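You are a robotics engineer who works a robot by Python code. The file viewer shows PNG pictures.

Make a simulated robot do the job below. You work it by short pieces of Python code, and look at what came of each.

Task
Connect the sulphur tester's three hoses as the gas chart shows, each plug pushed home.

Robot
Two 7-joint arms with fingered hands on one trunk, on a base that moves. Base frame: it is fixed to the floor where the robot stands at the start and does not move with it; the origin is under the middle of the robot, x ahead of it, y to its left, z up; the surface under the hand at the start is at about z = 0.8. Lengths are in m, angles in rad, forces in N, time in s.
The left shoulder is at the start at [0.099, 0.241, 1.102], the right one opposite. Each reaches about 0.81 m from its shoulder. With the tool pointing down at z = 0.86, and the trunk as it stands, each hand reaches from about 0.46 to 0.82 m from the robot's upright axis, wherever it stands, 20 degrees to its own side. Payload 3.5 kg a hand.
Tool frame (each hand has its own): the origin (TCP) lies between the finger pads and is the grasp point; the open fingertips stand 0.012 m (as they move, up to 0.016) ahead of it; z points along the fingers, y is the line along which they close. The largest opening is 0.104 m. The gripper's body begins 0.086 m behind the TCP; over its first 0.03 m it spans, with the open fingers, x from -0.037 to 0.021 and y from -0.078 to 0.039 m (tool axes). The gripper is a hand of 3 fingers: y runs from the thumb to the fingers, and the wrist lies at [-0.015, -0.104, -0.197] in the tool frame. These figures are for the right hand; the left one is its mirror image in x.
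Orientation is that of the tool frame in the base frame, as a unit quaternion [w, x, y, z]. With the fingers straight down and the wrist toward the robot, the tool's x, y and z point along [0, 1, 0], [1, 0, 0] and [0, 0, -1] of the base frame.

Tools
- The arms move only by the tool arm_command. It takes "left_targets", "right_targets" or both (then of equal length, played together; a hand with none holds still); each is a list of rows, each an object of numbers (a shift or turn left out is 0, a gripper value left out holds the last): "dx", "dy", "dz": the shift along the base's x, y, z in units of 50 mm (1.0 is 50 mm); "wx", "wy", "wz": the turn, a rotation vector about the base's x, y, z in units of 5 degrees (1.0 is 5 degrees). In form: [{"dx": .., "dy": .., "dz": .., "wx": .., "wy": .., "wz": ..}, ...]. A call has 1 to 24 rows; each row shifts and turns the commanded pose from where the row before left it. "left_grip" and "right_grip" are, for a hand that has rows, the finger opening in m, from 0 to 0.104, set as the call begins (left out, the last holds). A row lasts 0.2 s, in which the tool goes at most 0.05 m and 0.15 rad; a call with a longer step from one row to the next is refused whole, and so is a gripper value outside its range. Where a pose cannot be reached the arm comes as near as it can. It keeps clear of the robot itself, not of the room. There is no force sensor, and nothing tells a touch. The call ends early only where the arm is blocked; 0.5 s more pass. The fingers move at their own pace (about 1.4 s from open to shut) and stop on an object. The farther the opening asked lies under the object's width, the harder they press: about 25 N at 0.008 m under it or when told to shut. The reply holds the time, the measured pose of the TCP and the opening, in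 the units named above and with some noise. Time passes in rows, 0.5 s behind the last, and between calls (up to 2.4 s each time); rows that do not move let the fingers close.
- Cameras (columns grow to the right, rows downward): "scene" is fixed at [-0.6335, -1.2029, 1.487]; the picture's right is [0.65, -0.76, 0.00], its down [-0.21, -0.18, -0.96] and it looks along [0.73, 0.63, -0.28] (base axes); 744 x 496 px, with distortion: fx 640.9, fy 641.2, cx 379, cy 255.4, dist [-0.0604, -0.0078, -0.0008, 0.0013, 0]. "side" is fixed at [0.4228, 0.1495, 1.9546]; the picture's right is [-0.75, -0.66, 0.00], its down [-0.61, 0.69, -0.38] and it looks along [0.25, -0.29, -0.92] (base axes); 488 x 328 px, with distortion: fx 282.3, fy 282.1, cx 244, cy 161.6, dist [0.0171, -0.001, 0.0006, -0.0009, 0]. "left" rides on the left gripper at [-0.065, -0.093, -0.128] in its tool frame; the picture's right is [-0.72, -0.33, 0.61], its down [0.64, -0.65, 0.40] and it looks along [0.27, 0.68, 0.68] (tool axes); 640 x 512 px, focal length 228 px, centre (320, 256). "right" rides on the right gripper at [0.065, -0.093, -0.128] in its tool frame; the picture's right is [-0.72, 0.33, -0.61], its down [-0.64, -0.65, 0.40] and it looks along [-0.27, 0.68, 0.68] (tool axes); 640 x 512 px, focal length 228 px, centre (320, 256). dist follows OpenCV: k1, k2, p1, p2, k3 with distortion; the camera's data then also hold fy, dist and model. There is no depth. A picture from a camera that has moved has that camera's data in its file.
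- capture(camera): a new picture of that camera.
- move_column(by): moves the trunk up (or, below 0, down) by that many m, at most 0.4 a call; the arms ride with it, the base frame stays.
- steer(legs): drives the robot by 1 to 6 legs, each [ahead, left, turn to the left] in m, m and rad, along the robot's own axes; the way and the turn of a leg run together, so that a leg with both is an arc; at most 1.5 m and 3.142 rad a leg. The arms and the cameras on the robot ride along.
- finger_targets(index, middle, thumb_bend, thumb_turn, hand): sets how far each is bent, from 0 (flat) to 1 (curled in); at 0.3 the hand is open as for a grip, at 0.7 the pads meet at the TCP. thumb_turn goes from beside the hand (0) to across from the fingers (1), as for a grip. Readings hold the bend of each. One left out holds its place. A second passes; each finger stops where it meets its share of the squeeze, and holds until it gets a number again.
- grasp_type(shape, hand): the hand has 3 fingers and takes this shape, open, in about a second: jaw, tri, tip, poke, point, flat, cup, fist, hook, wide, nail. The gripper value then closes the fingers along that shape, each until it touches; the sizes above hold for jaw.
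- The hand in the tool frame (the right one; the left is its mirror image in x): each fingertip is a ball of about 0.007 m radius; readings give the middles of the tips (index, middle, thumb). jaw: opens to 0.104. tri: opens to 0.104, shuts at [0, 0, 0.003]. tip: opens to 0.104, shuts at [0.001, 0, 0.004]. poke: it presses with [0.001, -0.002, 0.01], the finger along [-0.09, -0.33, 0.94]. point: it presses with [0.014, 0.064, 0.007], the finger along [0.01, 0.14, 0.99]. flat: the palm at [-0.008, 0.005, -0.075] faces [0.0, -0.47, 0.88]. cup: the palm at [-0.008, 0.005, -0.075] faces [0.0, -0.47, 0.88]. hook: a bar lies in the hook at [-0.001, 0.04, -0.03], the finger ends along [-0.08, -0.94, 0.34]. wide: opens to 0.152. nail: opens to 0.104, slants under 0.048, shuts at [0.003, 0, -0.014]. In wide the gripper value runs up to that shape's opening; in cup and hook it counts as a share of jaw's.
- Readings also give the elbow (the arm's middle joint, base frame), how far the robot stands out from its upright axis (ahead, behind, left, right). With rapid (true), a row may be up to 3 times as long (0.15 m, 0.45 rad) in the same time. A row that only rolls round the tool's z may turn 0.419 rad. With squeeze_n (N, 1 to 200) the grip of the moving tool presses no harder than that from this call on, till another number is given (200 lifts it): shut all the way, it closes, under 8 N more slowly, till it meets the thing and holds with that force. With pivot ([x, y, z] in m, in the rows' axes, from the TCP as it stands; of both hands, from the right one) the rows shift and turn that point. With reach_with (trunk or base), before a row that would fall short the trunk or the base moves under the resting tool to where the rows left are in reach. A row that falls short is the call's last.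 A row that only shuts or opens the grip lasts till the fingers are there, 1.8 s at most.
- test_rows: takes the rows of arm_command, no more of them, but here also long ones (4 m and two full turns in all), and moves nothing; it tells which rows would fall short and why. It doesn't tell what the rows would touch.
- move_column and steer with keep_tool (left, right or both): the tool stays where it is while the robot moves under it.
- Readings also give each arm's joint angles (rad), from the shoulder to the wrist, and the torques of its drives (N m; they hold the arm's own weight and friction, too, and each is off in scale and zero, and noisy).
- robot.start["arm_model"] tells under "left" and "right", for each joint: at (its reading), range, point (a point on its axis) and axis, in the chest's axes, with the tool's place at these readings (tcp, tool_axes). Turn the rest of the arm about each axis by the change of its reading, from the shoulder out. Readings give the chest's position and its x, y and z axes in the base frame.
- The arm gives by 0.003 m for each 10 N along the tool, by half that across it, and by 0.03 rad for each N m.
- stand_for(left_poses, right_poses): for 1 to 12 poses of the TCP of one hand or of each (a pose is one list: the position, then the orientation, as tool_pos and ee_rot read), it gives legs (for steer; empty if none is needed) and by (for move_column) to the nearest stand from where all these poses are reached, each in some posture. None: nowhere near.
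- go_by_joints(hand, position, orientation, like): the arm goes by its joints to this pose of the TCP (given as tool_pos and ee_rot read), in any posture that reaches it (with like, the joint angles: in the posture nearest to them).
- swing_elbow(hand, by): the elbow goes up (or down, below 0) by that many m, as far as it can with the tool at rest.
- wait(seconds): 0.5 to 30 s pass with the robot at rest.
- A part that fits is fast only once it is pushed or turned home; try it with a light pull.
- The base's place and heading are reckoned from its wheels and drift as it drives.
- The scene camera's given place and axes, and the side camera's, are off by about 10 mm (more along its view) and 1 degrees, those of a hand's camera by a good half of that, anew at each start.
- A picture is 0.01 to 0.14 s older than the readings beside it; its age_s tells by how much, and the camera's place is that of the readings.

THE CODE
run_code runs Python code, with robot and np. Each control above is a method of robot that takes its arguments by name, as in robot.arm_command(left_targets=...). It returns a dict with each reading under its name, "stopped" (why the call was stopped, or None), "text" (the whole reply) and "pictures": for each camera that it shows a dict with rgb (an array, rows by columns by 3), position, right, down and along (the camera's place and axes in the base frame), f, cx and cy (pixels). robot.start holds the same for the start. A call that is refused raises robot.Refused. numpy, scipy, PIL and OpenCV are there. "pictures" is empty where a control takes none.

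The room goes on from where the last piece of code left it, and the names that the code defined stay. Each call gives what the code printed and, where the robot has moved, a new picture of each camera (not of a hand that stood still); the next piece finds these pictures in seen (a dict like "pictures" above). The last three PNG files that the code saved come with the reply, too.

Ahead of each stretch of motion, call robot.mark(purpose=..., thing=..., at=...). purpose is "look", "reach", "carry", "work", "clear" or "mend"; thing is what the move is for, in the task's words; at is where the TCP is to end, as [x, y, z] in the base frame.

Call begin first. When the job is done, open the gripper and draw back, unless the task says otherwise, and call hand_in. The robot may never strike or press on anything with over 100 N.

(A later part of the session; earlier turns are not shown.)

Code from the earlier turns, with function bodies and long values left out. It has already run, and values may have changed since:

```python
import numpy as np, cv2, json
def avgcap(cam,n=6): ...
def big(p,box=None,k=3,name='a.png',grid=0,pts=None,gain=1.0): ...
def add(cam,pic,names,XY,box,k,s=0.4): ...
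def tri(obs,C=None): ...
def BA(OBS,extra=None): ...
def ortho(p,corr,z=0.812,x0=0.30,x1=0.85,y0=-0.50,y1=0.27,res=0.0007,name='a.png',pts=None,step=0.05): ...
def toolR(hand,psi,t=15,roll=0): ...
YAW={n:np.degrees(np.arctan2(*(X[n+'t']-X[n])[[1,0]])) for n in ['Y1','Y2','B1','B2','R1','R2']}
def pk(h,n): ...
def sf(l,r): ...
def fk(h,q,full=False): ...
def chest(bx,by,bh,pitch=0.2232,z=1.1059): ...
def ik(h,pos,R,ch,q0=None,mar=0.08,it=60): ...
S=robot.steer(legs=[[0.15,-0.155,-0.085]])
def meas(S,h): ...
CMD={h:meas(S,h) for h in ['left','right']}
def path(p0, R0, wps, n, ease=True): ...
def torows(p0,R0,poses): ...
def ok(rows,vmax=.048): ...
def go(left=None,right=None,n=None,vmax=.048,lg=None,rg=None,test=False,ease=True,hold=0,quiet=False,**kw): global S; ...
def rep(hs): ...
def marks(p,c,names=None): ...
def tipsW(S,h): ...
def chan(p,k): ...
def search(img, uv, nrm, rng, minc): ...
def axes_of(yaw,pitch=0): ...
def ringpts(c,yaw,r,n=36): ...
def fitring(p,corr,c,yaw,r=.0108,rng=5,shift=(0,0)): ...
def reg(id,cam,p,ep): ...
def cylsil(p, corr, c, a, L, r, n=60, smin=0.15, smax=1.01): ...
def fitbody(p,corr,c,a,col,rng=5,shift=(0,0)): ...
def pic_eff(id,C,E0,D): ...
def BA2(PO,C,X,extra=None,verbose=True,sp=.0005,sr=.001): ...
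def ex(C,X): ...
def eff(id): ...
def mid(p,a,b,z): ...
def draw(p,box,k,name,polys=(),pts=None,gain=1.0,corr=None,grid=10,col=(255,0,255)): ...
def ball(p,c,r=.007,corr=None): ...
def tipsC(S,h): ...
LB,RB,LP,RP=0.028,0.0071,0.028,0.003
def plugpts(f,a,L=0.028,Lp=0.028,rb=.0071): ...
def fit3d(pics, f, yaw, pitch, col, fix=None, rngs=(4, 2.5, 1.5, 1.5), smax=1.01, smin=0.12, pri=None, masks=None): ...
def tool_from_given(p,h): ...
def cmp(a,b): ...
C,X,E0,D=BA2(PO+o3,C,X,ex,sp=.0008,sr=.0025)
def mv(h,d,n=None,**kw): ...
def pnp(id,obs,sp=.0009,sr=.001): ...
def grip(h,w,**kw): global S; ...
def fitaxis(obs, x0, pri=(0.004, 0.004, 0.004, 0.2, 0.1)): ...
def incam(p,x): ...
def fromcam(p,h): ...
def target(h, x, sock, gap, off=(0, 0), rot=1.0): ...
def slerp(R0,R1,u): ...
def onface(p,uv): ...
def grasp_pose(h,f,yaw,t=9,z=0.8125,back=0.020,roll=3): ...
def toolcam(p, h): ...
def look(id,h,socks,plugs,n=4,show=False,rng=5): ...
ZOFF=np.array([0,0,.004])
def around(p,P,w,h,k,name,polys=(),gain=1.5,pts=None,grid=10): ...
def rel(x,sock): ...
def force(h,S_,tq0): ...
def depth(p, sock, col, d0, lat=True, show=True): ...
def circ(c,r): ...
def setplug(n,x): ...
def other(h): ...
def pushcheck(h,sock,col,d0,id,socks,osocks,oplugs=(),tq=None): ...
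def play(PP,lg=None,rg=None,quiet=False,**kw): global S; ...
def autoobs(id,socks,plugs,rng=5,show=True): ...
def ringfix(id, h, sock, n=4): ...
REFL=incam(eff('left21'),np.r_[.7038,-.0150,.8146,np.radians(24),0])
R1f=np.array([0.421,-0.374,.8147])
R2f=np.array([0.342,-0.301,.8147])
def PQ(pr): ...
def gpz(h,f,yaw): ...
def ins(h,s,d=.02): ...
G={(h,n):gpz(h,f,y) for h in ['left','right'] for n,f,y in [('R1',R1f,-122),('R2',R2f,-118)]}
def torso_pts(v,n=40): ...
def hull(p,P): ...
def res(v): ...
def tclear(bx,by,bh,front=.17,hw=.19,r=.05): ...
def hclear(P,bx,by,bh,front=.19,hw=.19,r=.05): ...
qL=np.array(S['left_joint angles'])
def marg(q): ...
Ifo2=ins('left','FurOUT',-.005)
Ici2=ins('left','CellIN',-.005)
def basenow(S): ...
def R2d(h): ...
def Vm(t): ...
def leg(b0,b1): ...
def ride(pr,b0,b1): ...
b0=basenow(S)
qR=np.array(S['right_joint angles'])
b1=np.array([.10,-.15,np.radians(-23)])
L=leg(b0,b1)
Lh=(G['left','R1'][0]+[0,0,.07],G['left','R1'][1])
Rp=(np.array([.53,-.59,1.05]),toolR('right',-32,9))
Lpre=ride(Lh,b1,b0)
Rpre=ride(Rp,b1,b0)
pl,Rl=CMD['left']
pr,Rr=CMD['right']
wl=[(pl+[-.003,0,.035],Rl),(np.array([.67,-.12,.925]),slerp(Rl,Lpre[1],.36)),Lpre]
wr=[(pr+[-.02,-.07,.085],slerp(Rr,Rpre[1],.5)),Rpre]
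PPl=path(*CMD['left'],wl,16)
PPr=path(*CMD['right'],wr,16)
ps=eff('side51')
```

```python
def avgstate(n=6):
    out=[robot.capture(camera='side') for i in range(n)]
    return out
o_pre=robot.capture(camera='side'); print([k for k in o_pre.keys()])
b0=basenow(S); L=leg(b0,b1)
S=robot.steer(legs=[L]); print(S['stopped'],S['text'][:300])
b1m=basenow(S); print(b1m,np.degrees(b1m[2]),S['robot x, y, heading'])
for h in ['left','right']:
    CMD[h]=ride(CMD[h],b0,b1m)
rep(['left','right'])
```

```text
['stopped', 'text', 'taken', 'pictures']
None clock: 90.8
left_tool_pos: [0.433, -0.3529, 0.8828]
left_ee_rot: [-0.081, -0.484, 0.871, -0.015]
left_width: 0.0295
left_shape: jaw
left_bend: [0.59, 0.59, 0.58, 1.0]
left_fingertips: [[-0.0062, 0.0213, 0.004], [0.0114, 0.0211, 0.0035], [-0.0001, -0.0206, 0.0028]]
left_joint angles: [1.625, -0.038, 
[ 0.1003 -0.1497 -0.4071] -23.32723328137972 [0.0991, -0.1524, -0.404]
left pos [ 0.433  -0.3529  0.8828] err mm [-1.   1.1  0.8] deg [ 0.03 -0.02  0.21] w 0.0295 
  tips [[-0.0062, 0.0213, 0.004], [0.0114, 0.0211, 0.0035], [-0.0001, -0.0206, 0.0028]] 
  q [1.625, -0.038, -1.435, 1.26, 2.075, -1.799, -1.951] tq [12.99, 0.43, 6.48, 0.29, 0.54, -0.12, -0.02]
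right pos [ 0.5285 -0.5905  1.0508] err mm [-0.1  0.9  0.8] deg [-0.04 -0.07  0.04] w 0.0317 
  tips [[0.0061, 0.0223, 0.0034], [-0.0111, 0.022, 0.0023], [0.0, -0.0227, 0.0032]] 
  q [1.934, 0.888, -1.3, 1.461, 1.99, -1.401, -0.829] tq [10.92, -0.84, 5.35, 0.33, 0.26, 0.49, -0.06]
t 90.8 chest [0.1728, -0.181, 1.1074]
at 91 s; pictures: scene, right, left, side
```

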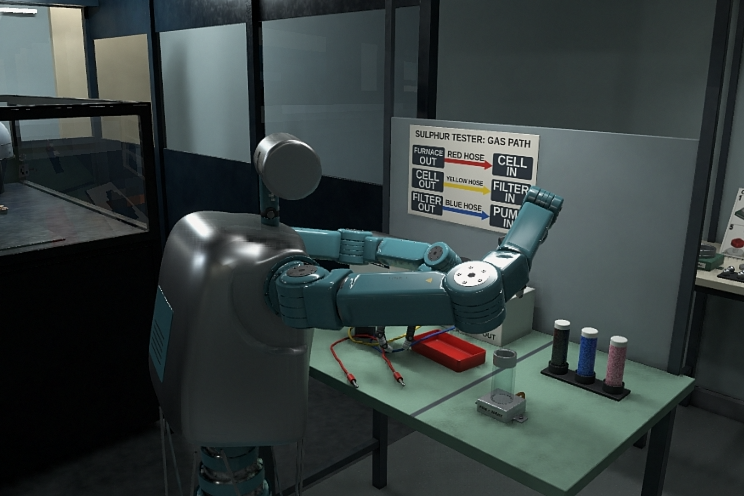

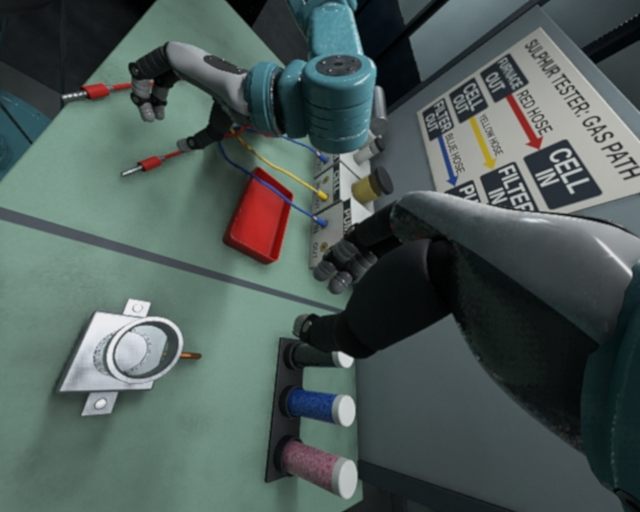

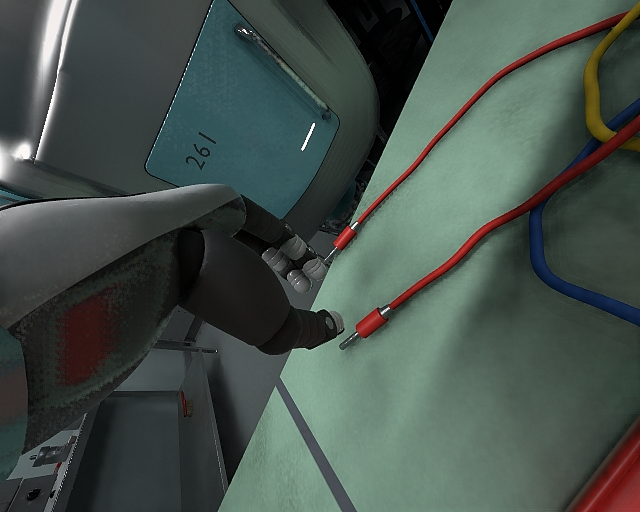

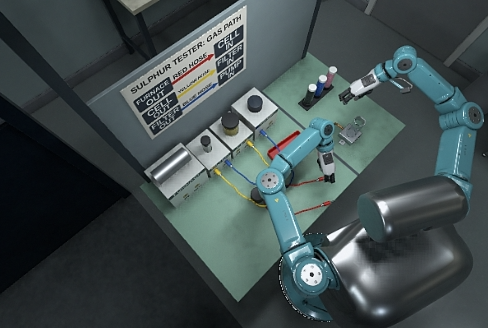

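```python
print(ZOFF,REFL)
reg('left61','left',avgcap('left',8)[0],1); reg('right61','right',avgcap('right',8)[0],1)
pl=eff('left61'); pr_=eff('right61')
print(cmp(toolcam(pl,'left'),CMD['left']),cmp(toolcam(pr_,'right'),CMD['right']))
a1=axes_of(np.radians(-122))[:,0]; a2=axes_of(np.radians(-118))[:,0]
draw(pl,(325,290,405,360),12,'a.png',plugpts(R1f,a1),gain=1.8)
draw(pl,(310,210,375,275),14,'b.png',plugpts(R2f,a2),gain=1.8)
draw(pr_,(50,70,190,190),8,'c.png',plugpts(R1f,a1)+plugpts(R2f,a2),gain=1.3)
```

```text
[0.    0.    0.004] (array([-0.0137,  0.0473,  0.1766]), array([-0.6145,  0.6953,  0.3729]))
(array([-2.8,  0.1,  0.6]), array([ 0.1 , -0.09,  0.16])) (array([ 0.3,  1.1, -0.5]), array([0.05, 0.14, 0.1 ]))
at 91 s; pictures: a.png, b.png, c.png
```

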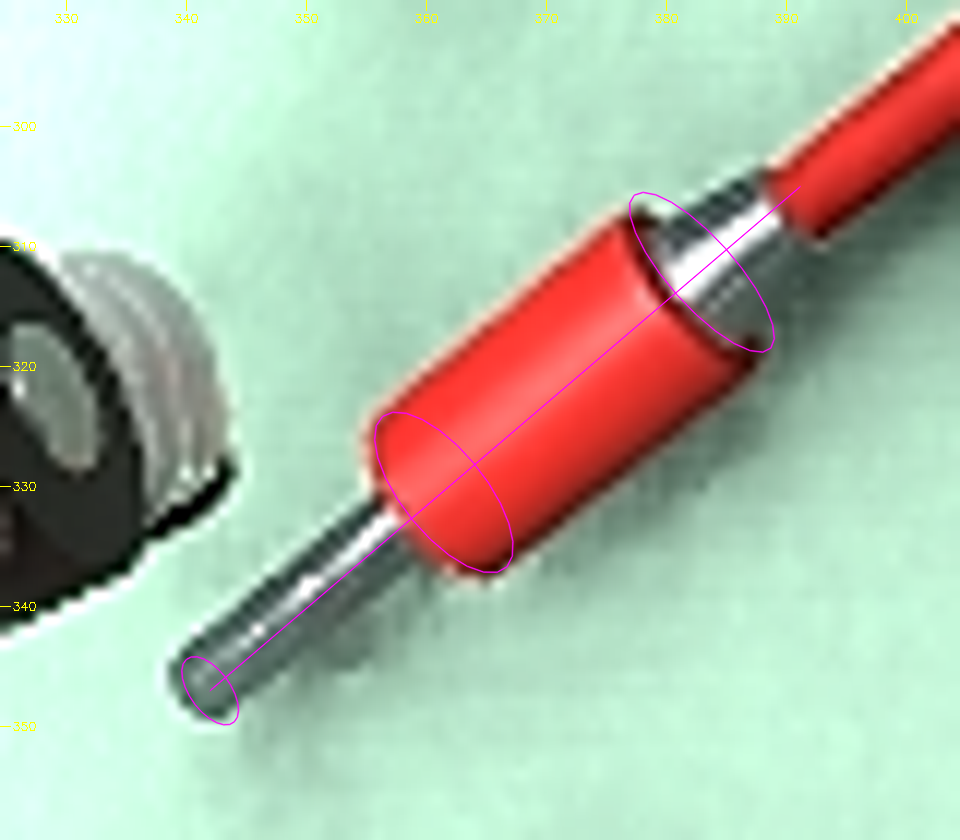

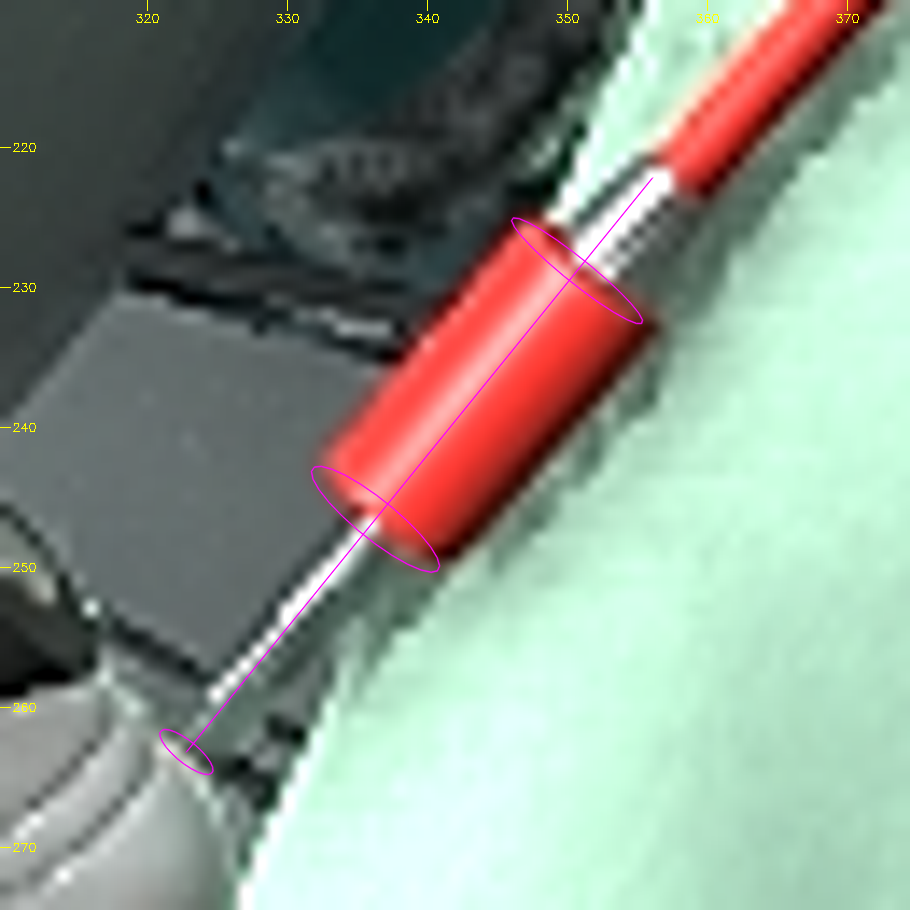

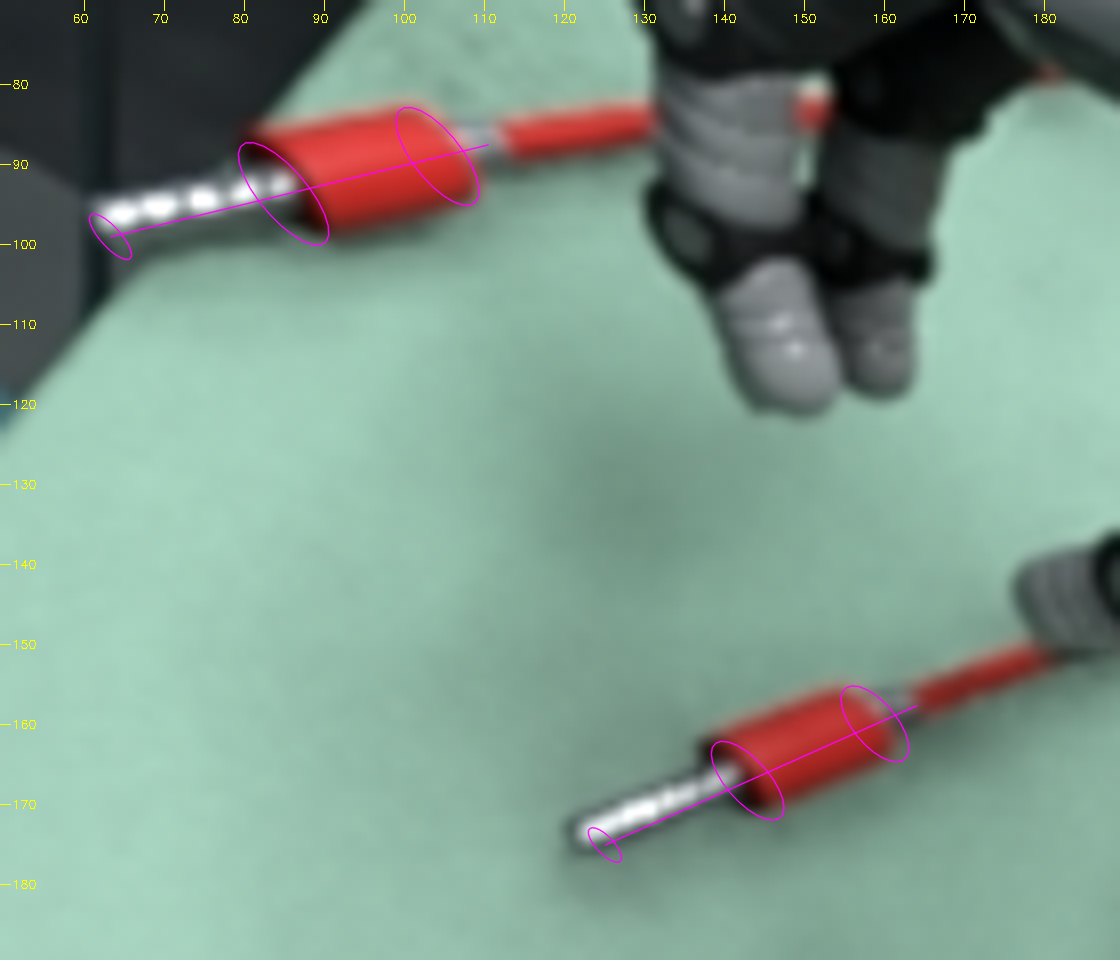

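```python
x1=fitaxis([(pl,LP,(341.3,346.6),.4,.5),(pl,-.038,(390.8,306.0),.4,.8),(pl,0,(363.0-1.8,328.6+1.4),.5,1.5),(pl,-.028,(382.2,313.3),.5,1.0)],np.r_[R1f,np.radians(-122),0],pri=(.005,.005,.0002,.2,.005))
x1b,sd,n=fit3d([pl],x1[:3],x1[3],0,'R',rngs=(2.5,1.5,1.5),pri=[.003,.003,.0002,.2,.005]); print(x1b,np.degrees(x1b[3:]),sd,n)
x2,sd,n=fit3d([pl],R2f,np.radians(-120),0,'R',rngs=(2.5,1.5,1.5),pri=[.003,.003,.0002,.2,.005]); print(x2,np.degrees(x2[3:]))
setplug('R1',x1)
ref=fromcam(pl,REFL); print('ref',ref[:3]-[0,0,.04],np.degrees(ref[3:]),'corr',x1[:3]-(ref[:3]-[0,0,.04]))
gp=gpz('left',X['R1f'],YAW['R1']); print(gp[0],CMD['left'][0])
```

```text
front [ 0.4204 -0.3745  0.8147] tip [ 0.405  -0.3979  0.8147] yaw,pitch [-123.2   -0. ] sd [0.4 0.3 0.2 0.5 0.3] res [ 0.2  0.2 -0.1 -0.  -0.4  0.4  0.3 -0.5]
[ 0.4199 -0.3747  0.8147 -2.1577 -0.0003] [-123.6256   -0.0155] [0.0002 0.0002 0.0002 0.0097 0.005 ] [44]
[ 0.3425 -0.2999  0.8147 -2.0936 -0.0002] [-119.9533   -0.0135]
ref [ 0.4162 -0.375   0.8422] [-122.4435    0.0541] corr [ 0.0041  0.0005 -0.0275]
[ 0.4339 -0.3539  0.812 ] [ 0.434 -0.354  0.882]
at 91 s; pictures: none, as the robot has not moved
```

```python
oL=[(pl,LP,(341.3,346.6),.4,.5),(pl,-.038,(390.8,306.0),.4,.8),(pl,0,(361.2,330.0),.5,1.5),(pl,-.028,(382.2,313.3),.5,1.0)]
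oR=[(pr_,LP,(122.6,174.0),.6,1.),(pr_,-.038,(164.3,156.8),.6,1.)]
xa=fitaxis(oL,x1,pri=(.01,.01,.01,.2,.005))
xb=fitaxis(oL+oR,x1,pri=(.01,.01,.01,.2,.005))
xc,sd,n=fit3d([pl],x1[:3],x1[3],0,'R',rngs=(2.5,1.5,1.5),pri=[.01,.01,.01,.2,.005]); print(xc,sd)
xc,sd,n=fit3d([pl,pr_],x1[:3],x1[3],0,'R',rngs=(2.5,1.5,1.5),pri=[.01,.01,.01,.2,.005]); print(xc,sd)
print({k:(v*1000).round(1) for k,v in list(D.items())[-14:]})
```

```text
front [ 0.4198 -0.3746  0.814 ] tip [ 0.4045 -0.3981  0.814 ] yaw,pitch [-123.2   -0. ] sd [1.8 0.6 2.3 0.5 0.3] res [ 0.1 -0.  -0.1  0.2 -0.4  0.4  0.3 -0.4]
front [ 0.4198 -0.3745  0.8141] tip [ 0.4044 -0.3979  0.8141] yaw,pitch [-123.4   -0. ] sd [0.6 0.3 0.8 0.4 0.3] res [ 0.8 -0.2  0.2  0.1  0.   0.4  0.6 -0.5 -1.5 -0.3 -1.6  1.3]
[ 0.4166 -0.3755  0.8104 -2.1571 -0.0002] [0.0044 0.0011 0.0057 0.0099 0.005 ]
[ 0.4198 -0.3744  0.8146 -2.1594  0.0002] [0.0003 0.0002 0.0005 0.0108 0.005 ]
{'left38': array([-0. ,  0.8,  1.4,  0.3, -0.4, -0. ]), 'right38': array([ 0.3,  0.9, -0.8, -0.6,  0.1,  1. ]), 'left39': array([-0.9,  1.5,  0.5,  0.1, -0.1,  0.2]), 'right39': array([ 0.2,  0.8, -0.6, -0.6,  0.1,  1. ]), 'left40': array([-0.6, -0.4, -0.3, -0. ,  0.1, -0.1]), 'right40': array([ 0.3,  0.8, -0.7, -0.6,  0.1,  0.9]), 'left41': array([-0.8, -0.6, -0.2, -0. ,  0.1, -0.2]), 'right41': array([ 0.2,  0.9, -0.6, -0.6,  0.1,  1. ]), 'left42': array([ 0.1, -0.1,  0.1, -0. , -0. , -0. ]), 'right42': array([-0.6,  1.1, -0.7,  0.3,  0.2,  0.1]), 'left43': array([-0.4, -0.4, -0.3, -0.1,  0.1, -0.1]), 'left44': array([ 0.2,  0.9,  0.2,  0.1, -0.1,  0.1]), 'right44': array([-0.1,  1.1, -0.4,  0.2,  0.1,  0.1]), 'left60': array([ 0.1, -0.2,  0.1, -0. , -0. , -0. ])}
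at 91 s; pictures: none, as the robot has not moved
```

```python
gp=(np.array([.4373,-.3537,.8120]),toolR('left',-123.3,9,-3))
robot.mark(purpose='reach',thing='red hose, first plug',at=[float(v) for v in gp[0]])
TQ0=np.array(S['left_joint torques'])
go(left=[(gp[0]+[0,0,.03],gp[1]),gp],n=5)
reg('left62','left',avgcap('left',6)[0],1); pl=eff('left62'); print(cmp(toolcam(pl,'left'),CMD['left']))
ref=fromcam(pl,REFL); print(ref)
draw(pl,(265,255,365,355),10,'a.png',plugpts(ref[:3],axes_of(*ref[3:])[:,0]),gain=2)
reg('right62','right',avgcap('right',6)[0],1); pr_=eff('right62')
draw(pr_,(100,110,220,210),9,'b.png',plugpts(xb[:3],axes_of(*xb[3:])[:,0]),gain=1.3)
```

```text
left pos [ 0.4364 -0.3528  0.8137] err mm [-0.9  0.9  1.7] deg [ 0.14 -0.1   0.51] w 0.0295 
  tips [[-0.0062, 0.0213, 0.004], [0.0114, 0.0211, 0.0035], [-0.0001, -0.0206, 0.0028]] 
  q [1.545, -0.054, -1.552, 1.18, 2.009, -1.719, -2.087] tq [11.25, 0.11, 5.11, 0.3, 0.17, 0.04, 0.02]
t 92.2 chest [0.1725, -0.1808, 1.1076]
(array([-2.3,  0.9,  1.8]), array([ 0.13, -0.19,  0.38]))
[ 0.4197 -0.3737  0.8133 -2.1502 -0.0005]
at 92 s; pictures: scene, left, side, a.png, b.png
```

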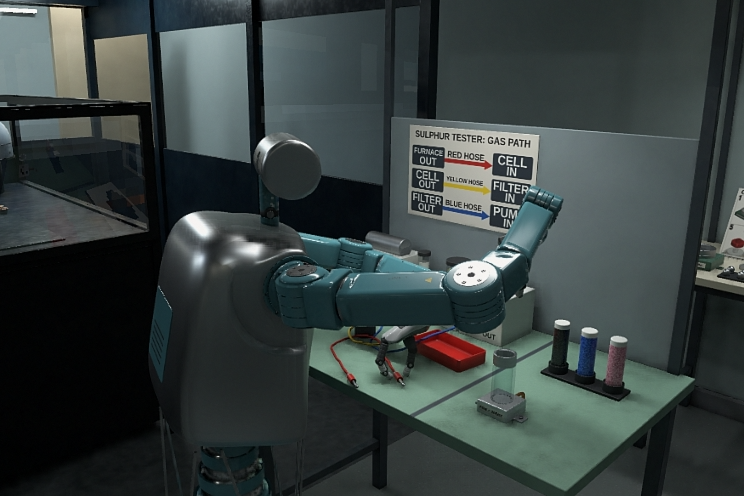

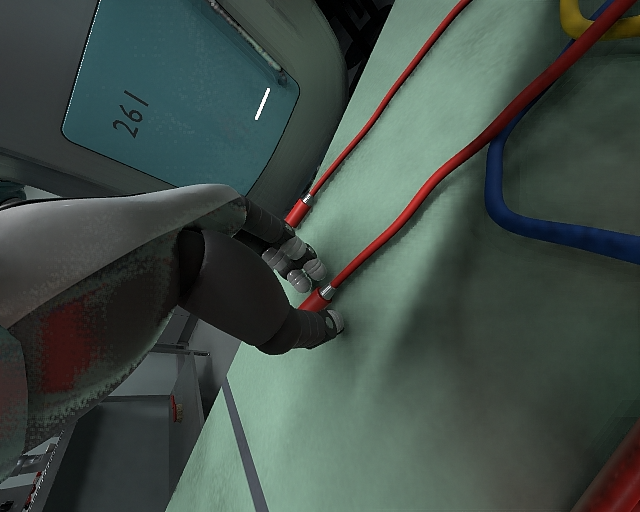

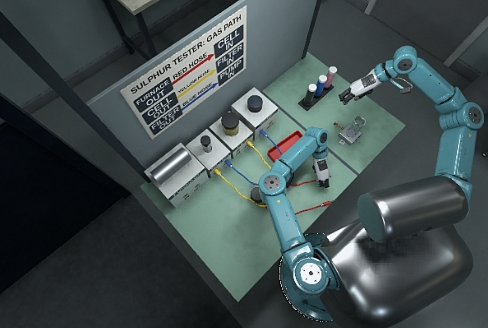

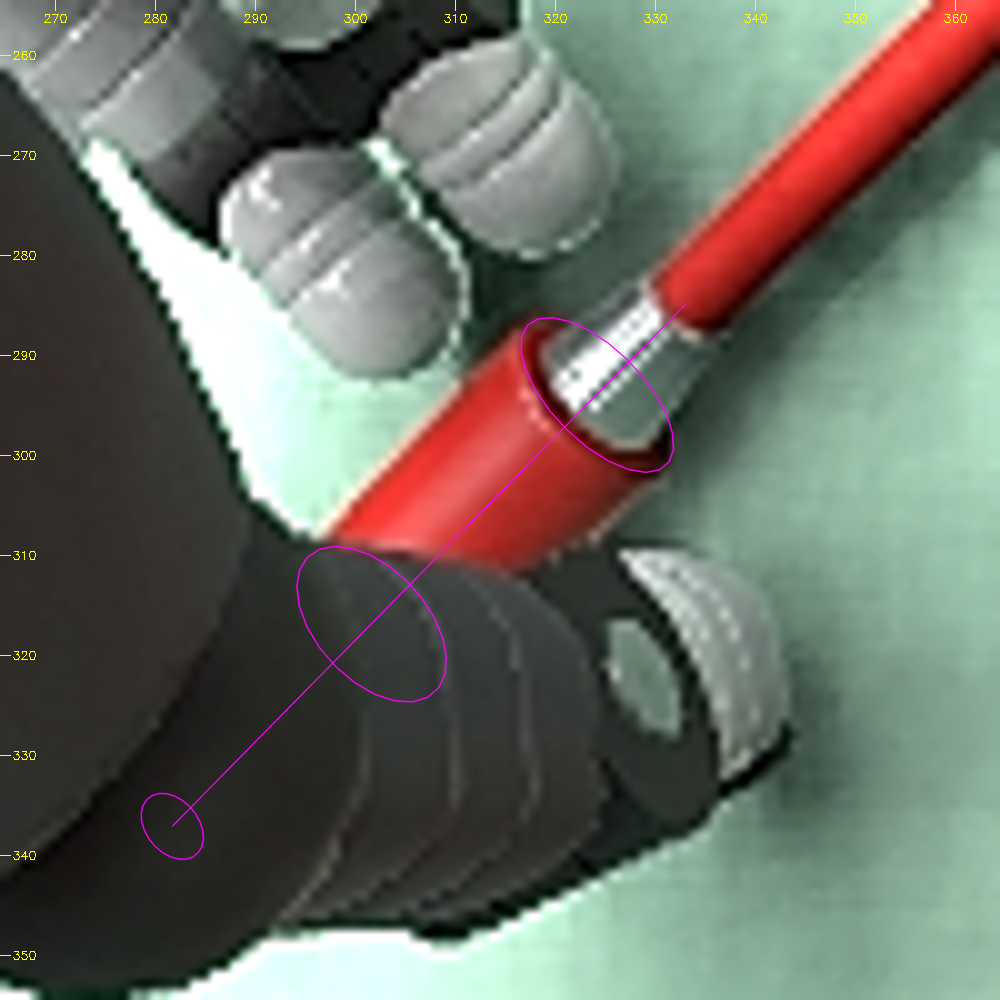

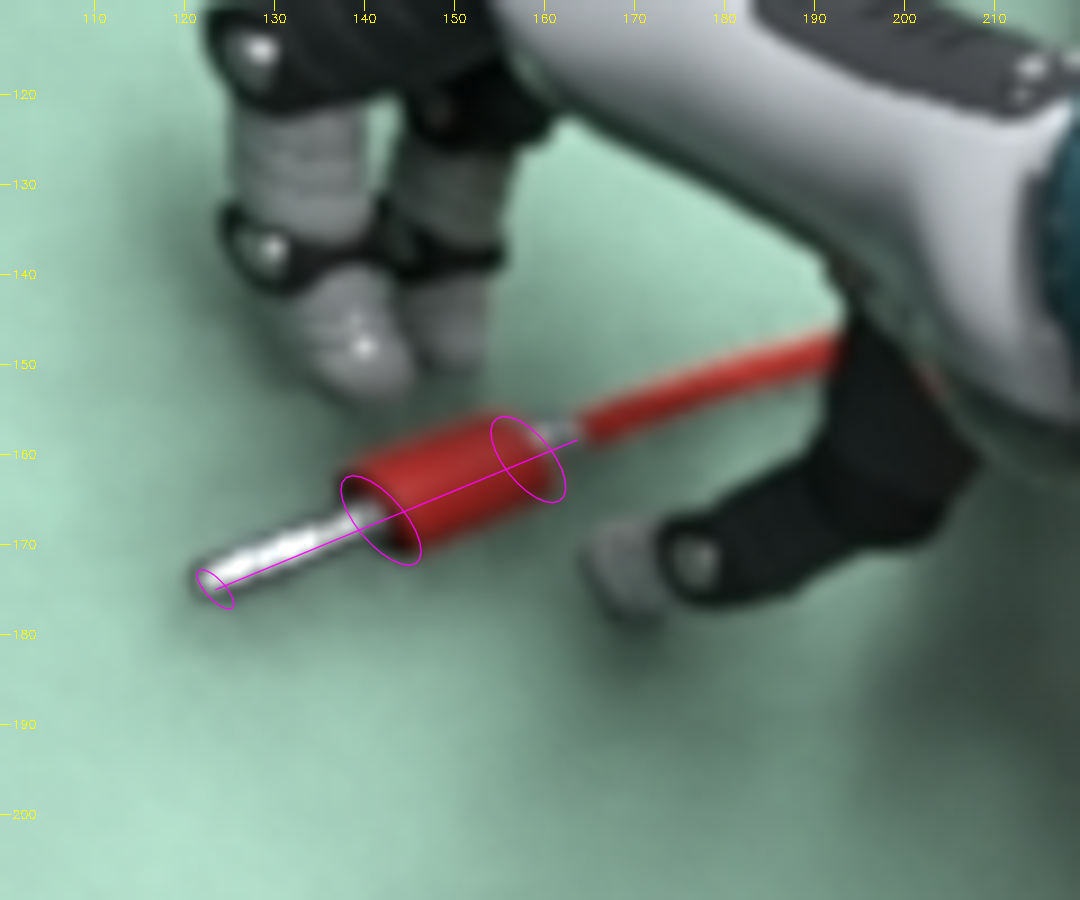

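```python
grip('left',0.0,squeeze_n=9)
robot.mark(purpose='carry',thing='red hose, first plug to FURNACE OUT',at=[.745,.025,.856])
mv('left',[.003,.002,.04],4)
reg('left63','left',avgcap('left',6)[0],1); pl=eff('left63'); print(cmp(toolcam(pl,'left'),CMD['left']))
ref=fromcam(pl,REFL)
draw(pl,(265,262,355,352),11,'a.png',plugpts(ref[:3],axes_of(*ref[3:])[:,0]),gain=2)
reg('right63','right',avgcap('right',6)[0],1); pr_=eff('right63')
draw(pr_,(95,110,195,200),10,'b.png',plugpts(ref[:3],axes_of(*ref[3:])[:,0]),gain=1.3)
```

```text
left pos [ 0.4369 -0.3538  0.8142] err mm [-0.4 -0.1  2.2] deg [-0.18 -0.28  0.28] w 0.0063 
  tips [[-0.0056, 0.0088, 0.0039], [0.0112, 0.01, 0.0038], [0.0008, -0.0142, 0.0041]] 
  q [1.546, -0.054, -1.552, 1.182, 2.009, -1.719, -2.087] tq [10.98, -1.29, 4.11, 0.29, 0.4, -0.28, -0.03]
t 93.6 chest [0.1727, -0.181, 1.1075]
left pos [ 0.4398 -0.3509  0.8517] err mm [-0.5  0.8 -0.3] deg [ 0.07 -0.01  0.25] w 0.0051 
  tips [[-0.0056, 0.0088, 0.0039], [0.0109, 0.0116, 0.0042], [0.0002, -0.0137, 0.0032]] 
  q [1.611, -0.035, -1.518, 1.223, 2.072, -1.756, -2.039] tq [13.81, -0.19, 6.69, 0.04, 0.66, -0.26, 0.05]
t 94.9 chest [0.1712, -0.1805, 1.1084]
(array([-2.4,  0.5,  0.2]), array([ 0.27, -0.17,  0.31]))
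at 95 s; pictures: scene, left, side, a.png, b.png
```

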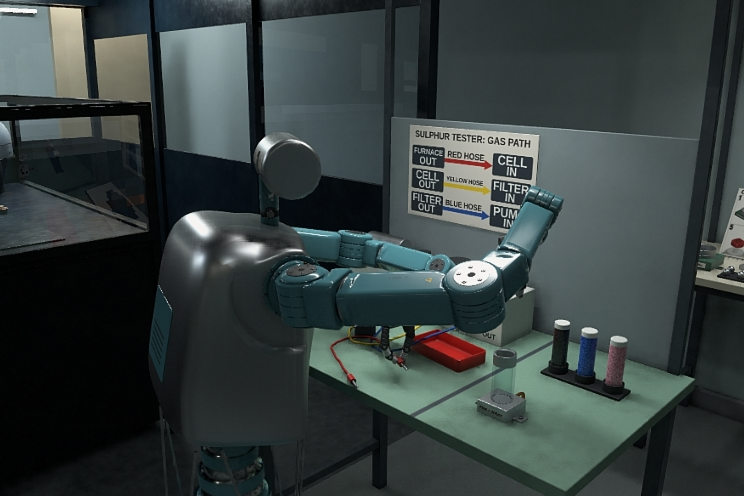

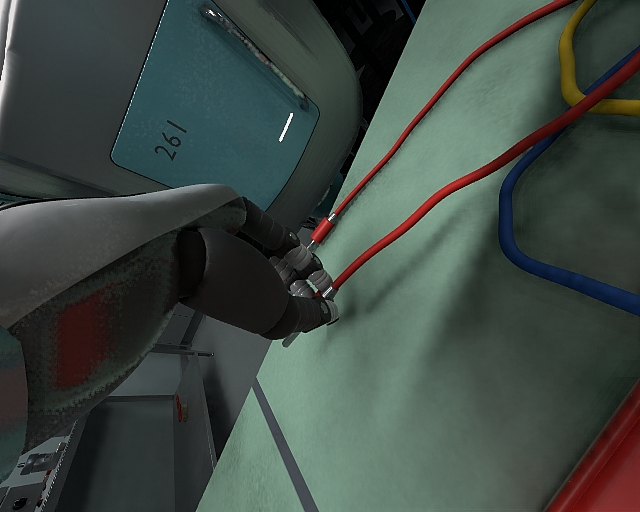

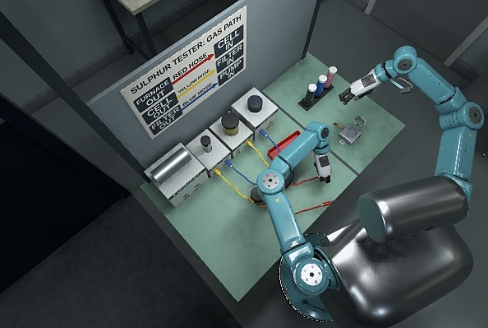

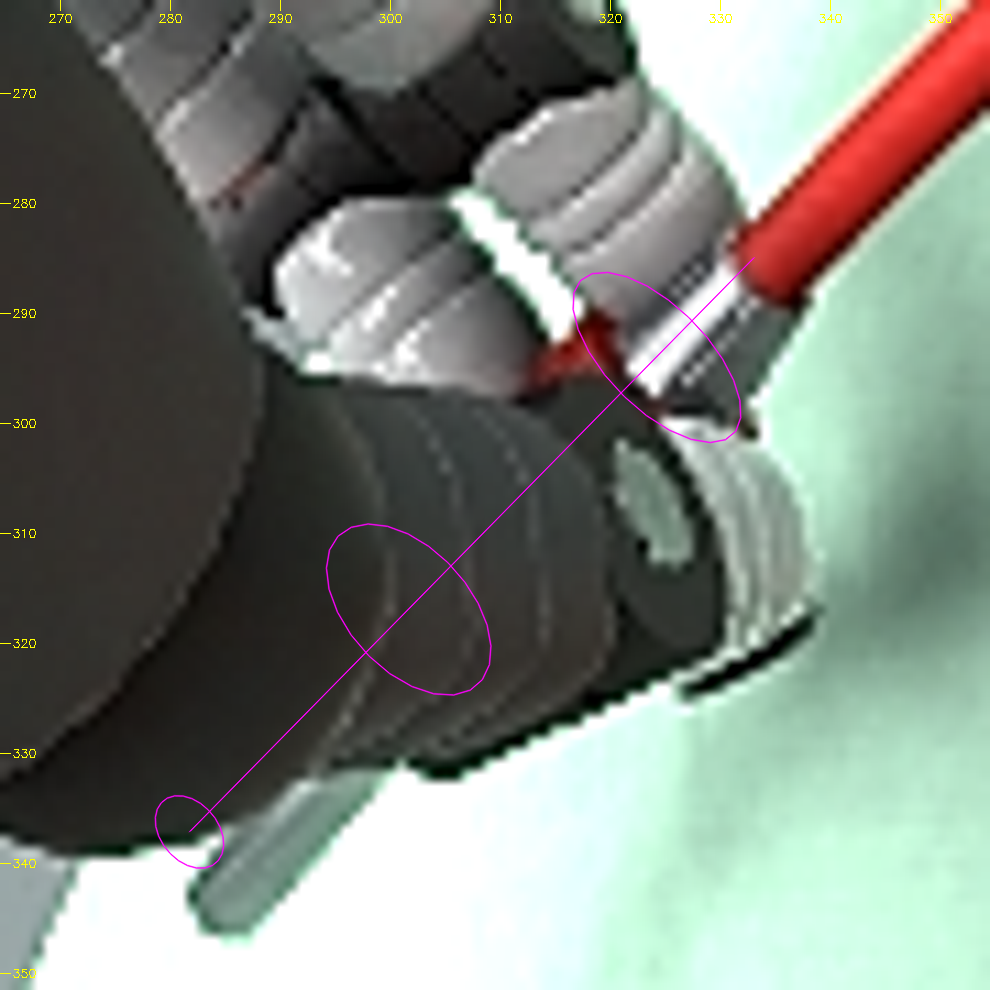

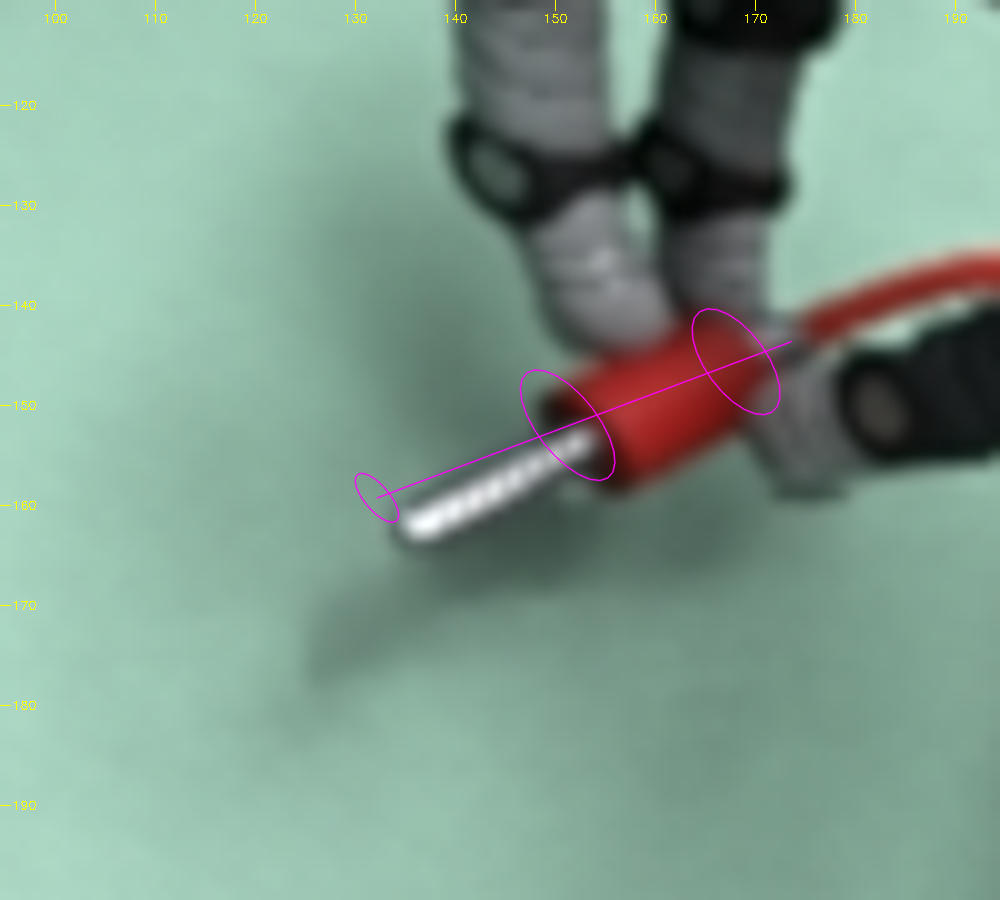

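```python
bR=np.array([.6,1.1])
x=fitaxis([(pl,LP,(284.7,343.6),.4,.7),(pl,-.038,(334.6,286.2),.4,.8),(pr_,LP,bR+(136.0,162.6),.5,1.),(pr_,0,bR+(153.3,153.3),.5,1.5),(pr_,-.038,bR+(175.3,142.8),.5,1.)],ref,pri=(.003,.003,.002,.2,.1))
print(x[:3]-ref[:3],np.degrees(x[3:]-ref[3:]))
HB=incam(pl,x)
tg=target('left',x,'FurOUT',.014); print(tg[0],np.degrees(np.arctan2(tg[1][1,0],tg[1][0,0])))
p0,R0=CMD['left']
H=np.array([.53,-.115,.812])
wl=[(np.array([.475,-.325,.915]),toolR('left',-110,9,-3)),(np.array([.56,-.255,1.0]),toolR('left',-78,9,-3))]
wl2=[(np.array([.635,-.15,1.035]),toolR('left',-42,9,-3)),(np.array([.695,-.03,.985]),toolR('left',-12,9,-3))]
for w in [(p0,R0)]+wl+wl2+[tg]:
    col=w[0]+w[1]@[-.014,0,0]; print(w[0].round(3),'chord %.3f'%np.linalg.norm(col-H))
go(left=wl,test=True)
```

```text
front [ 0.4264 -0.3738  0.8509] tip [ 0.4126 -0.3981  0.8504] yaw,pitch [-119.6   -1.1] sd [0.5 0.4 0.5 0.7 0.8] res [ 0.3 -0.4  0.4 -0.   0.1 -0.1 -1.1  0.  -0.2  1.3]
[ 0.0038 -0.0017 -0.0008] [ 3.7138 -0.9533]
[0.7264 0.0276 0.8569] -8.413509497488196
[ 0.44  -0.352  0.852] chord 0.243
[ 0.475 -0.325  0.915] chord 0.227
[ 0.56  -0.255  1.   ] chord 0.226
[ 0.635 -0.15   1.035] chord 0.242
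[ 0.695 -0.03   0.985] chord 0.245
[0.726 0.028 0.857] chord 0.237
7 every row is in reach
left fingertips at the last pose, as now bent (base frame): [[0.549, -0.251, 0.996], [0.551, -0.268, 0.998], [0.572, -0.252, 0.997]]
at 95 s; pictures: scene, side
```

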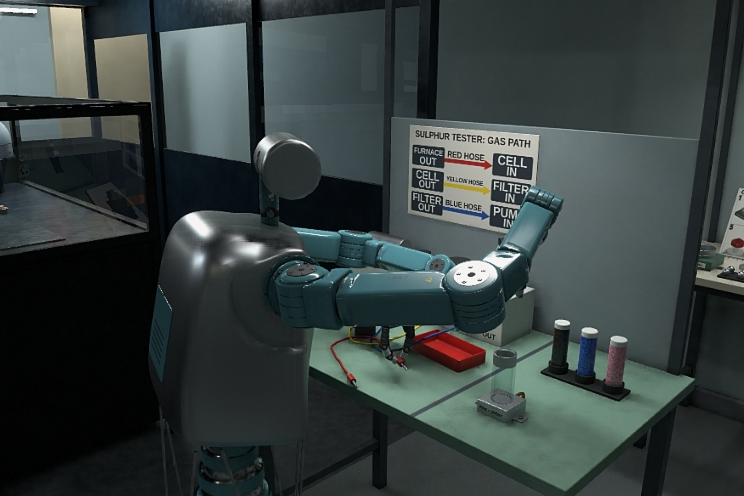

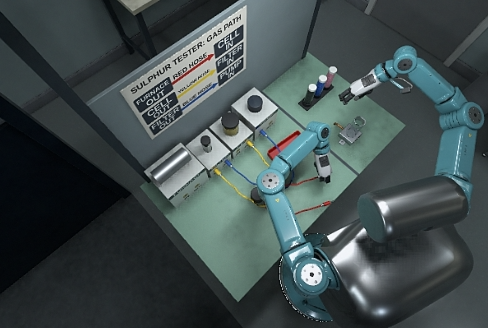

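```python
wl=[(np.array([.482,-.343,.92]),toolR('left',-109,9,-3)),(np.array([.575,-.275,1.01]),toolR('left',-76,9,-3))]
go(left=wl,n=10)
def views(id,box=(270,290,470,420)):
    reg('side'+id,'side',avgcap('side',8)[0],1); reg('scene'+id,'scene',avgcap('scene',8)[0],1)
    ortho(eff('side'+id),None,z=.8147,x0=.25,x1=.85,y0=-.55,y1=.15,res=.0008,name='c.png',pts=[(.586,-.122),(.342,-.30)])
    big(eff('scene'+id),box,6,'b.png',grid=20,gain=1.4)
views('52')
reg('right64','right',avgcap('right',6)[0],1); big(eff('right64'),(20,0,360,270),3.5,'a.png',grid=20,gain=1.2)
```

```text
left pos [ 0.5745 -0.2758  1.0099] err mm [-0.5 -0.8 -0.1] deg [ 0.06 -0.08  0.03] w 0.005 
  tips [[-0.0056, 0.0088, 0.0039], [0.0109, 0.0116, 0.0042], [0.0002, -0.0137, 0.0032]] 
  q [1.848, 0.461, -1.332, 1.368, 2.269, -1.655, -1.496] tq [14.55, 0.49, 7.06, -1.31, 0.74, -0.08, 0.03]
t 97.4 chest [0.1713, -0.1807, 1.1088]
at 97 s; pictures: scene, left, side, c.png, b.png, a.png
```

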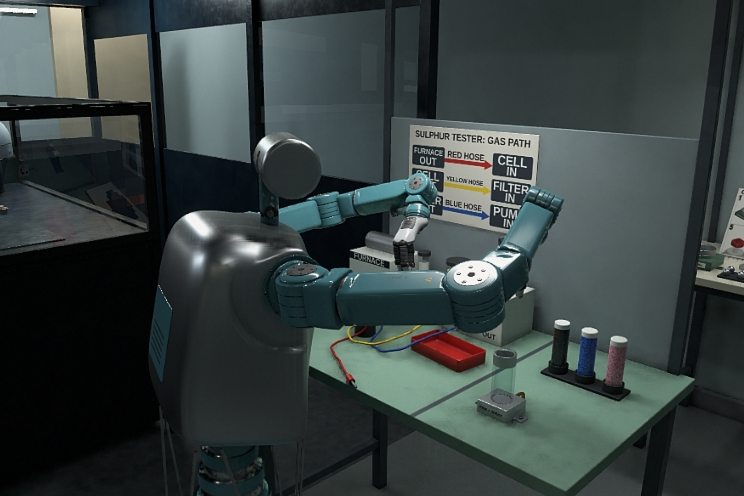

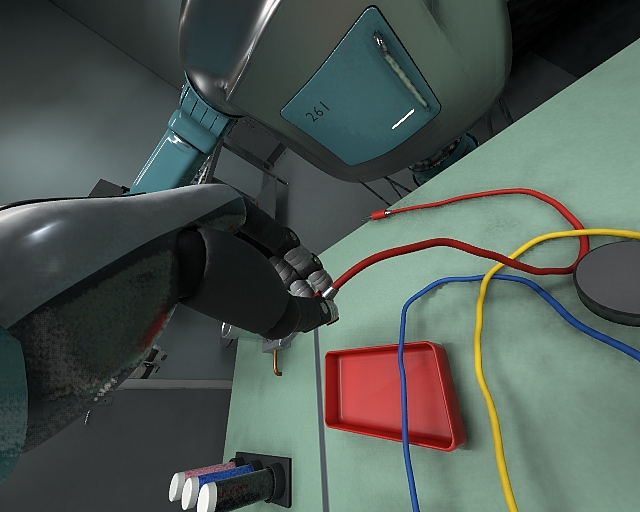

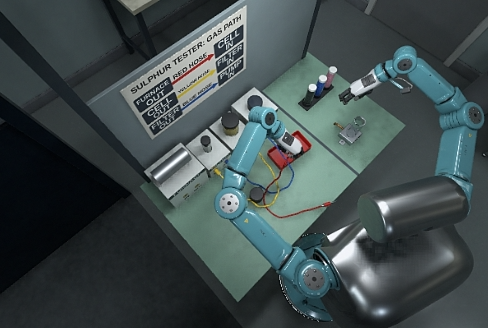

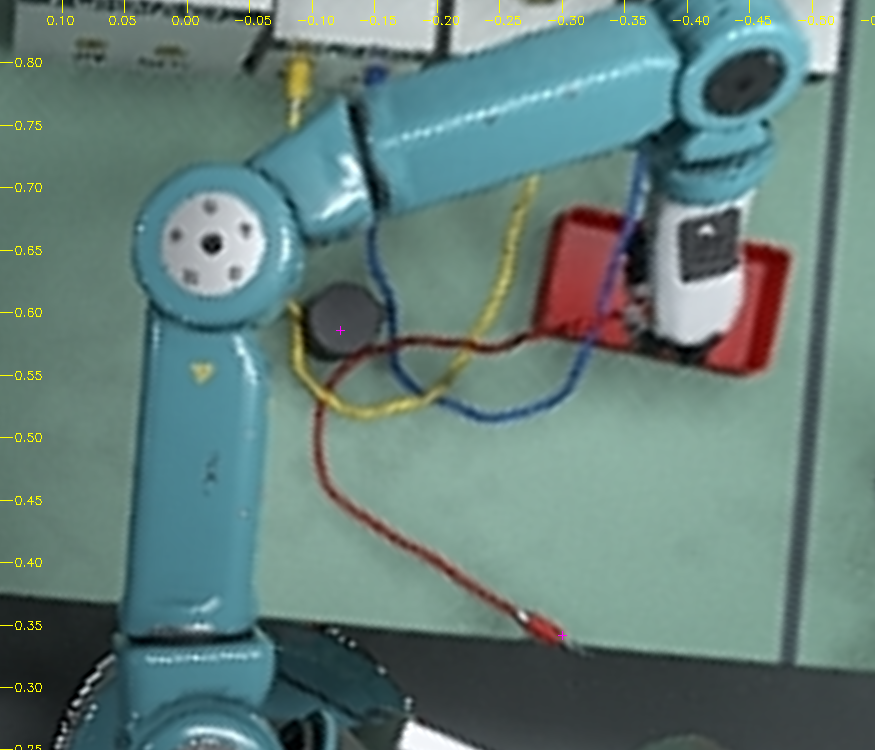

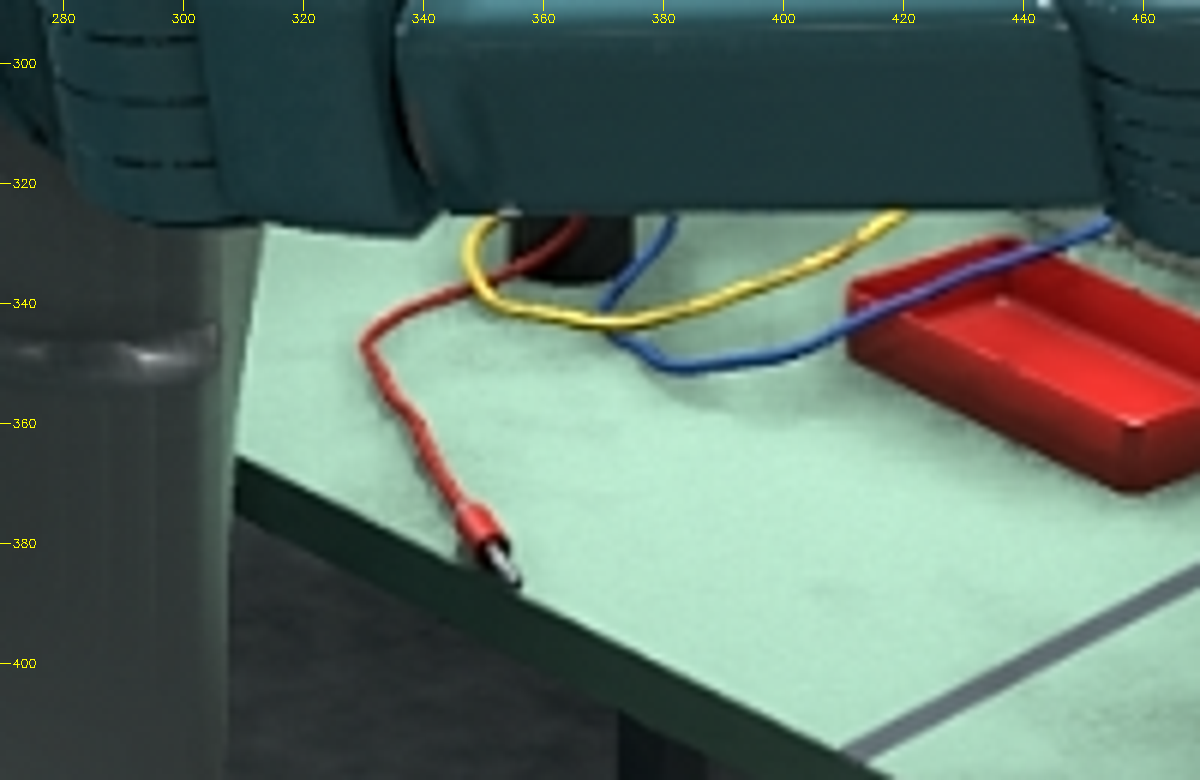

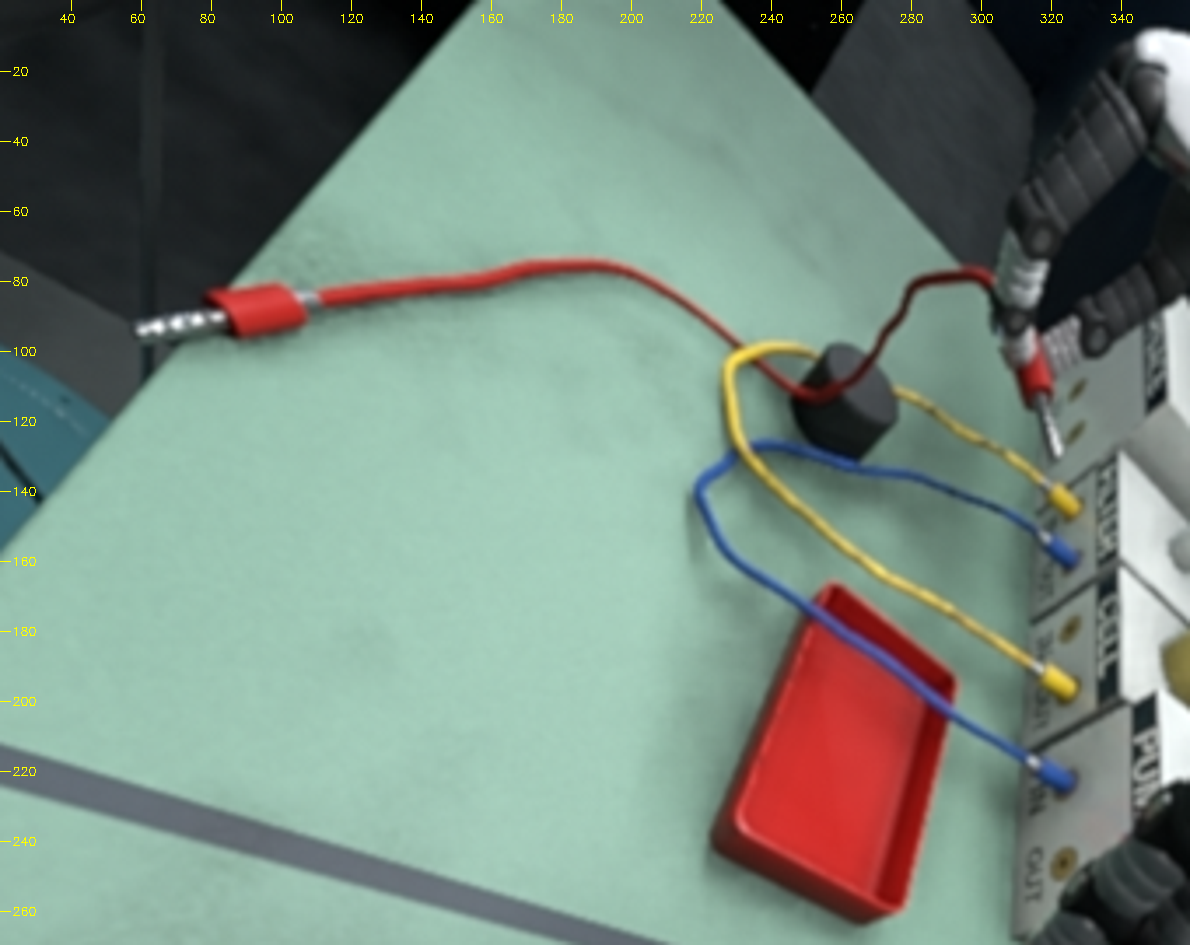

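```python
wl=[(np.array([.597,-.215,1.07]),toolR('left',-57,9,-3)),(np.array([.62,-.125,1.10]),toolR('left',-33,9,-3))]
go(left=wl,test=True)
go(left=wl,n=7)
views('53')
reg('right65','right',avgcap('right',6)[0],1); big(eff('right65'),(20,0,360,270),3.5,'a.png',grid=20,gain=1.2)
```

```text
7 every row is in reach
left fingertips at the last pose, as now bent (base frame): [[0.61, -0.129, 1.096], [0.623, -0.14, 1.098], [0.627, -0.114, 1.096]]
left pos [ 0.6209 -0.1246  1.1012] err mm [0.9 0.4 1.2] deg [ 0.01 -0.01  0.37] w 0.0 
  tips [[-0.0056, 0.0039, 0.0042], [0.0115, 0.0031, 0.0031], [0.0005, -0.0034, 0.0027]] 
  q [2.047, 1.03, -1.272, 1.684, 2.278, -1.532, -0.937] tq [9.82, -0.63, 6.52, -1.28, 0.45, 0.43, -0.04]
t 99.3 chest [0.1729, -0.1808, 1.1064]
at 99 s; pictures: scene, left, side, c.png, b.png, a.png
```

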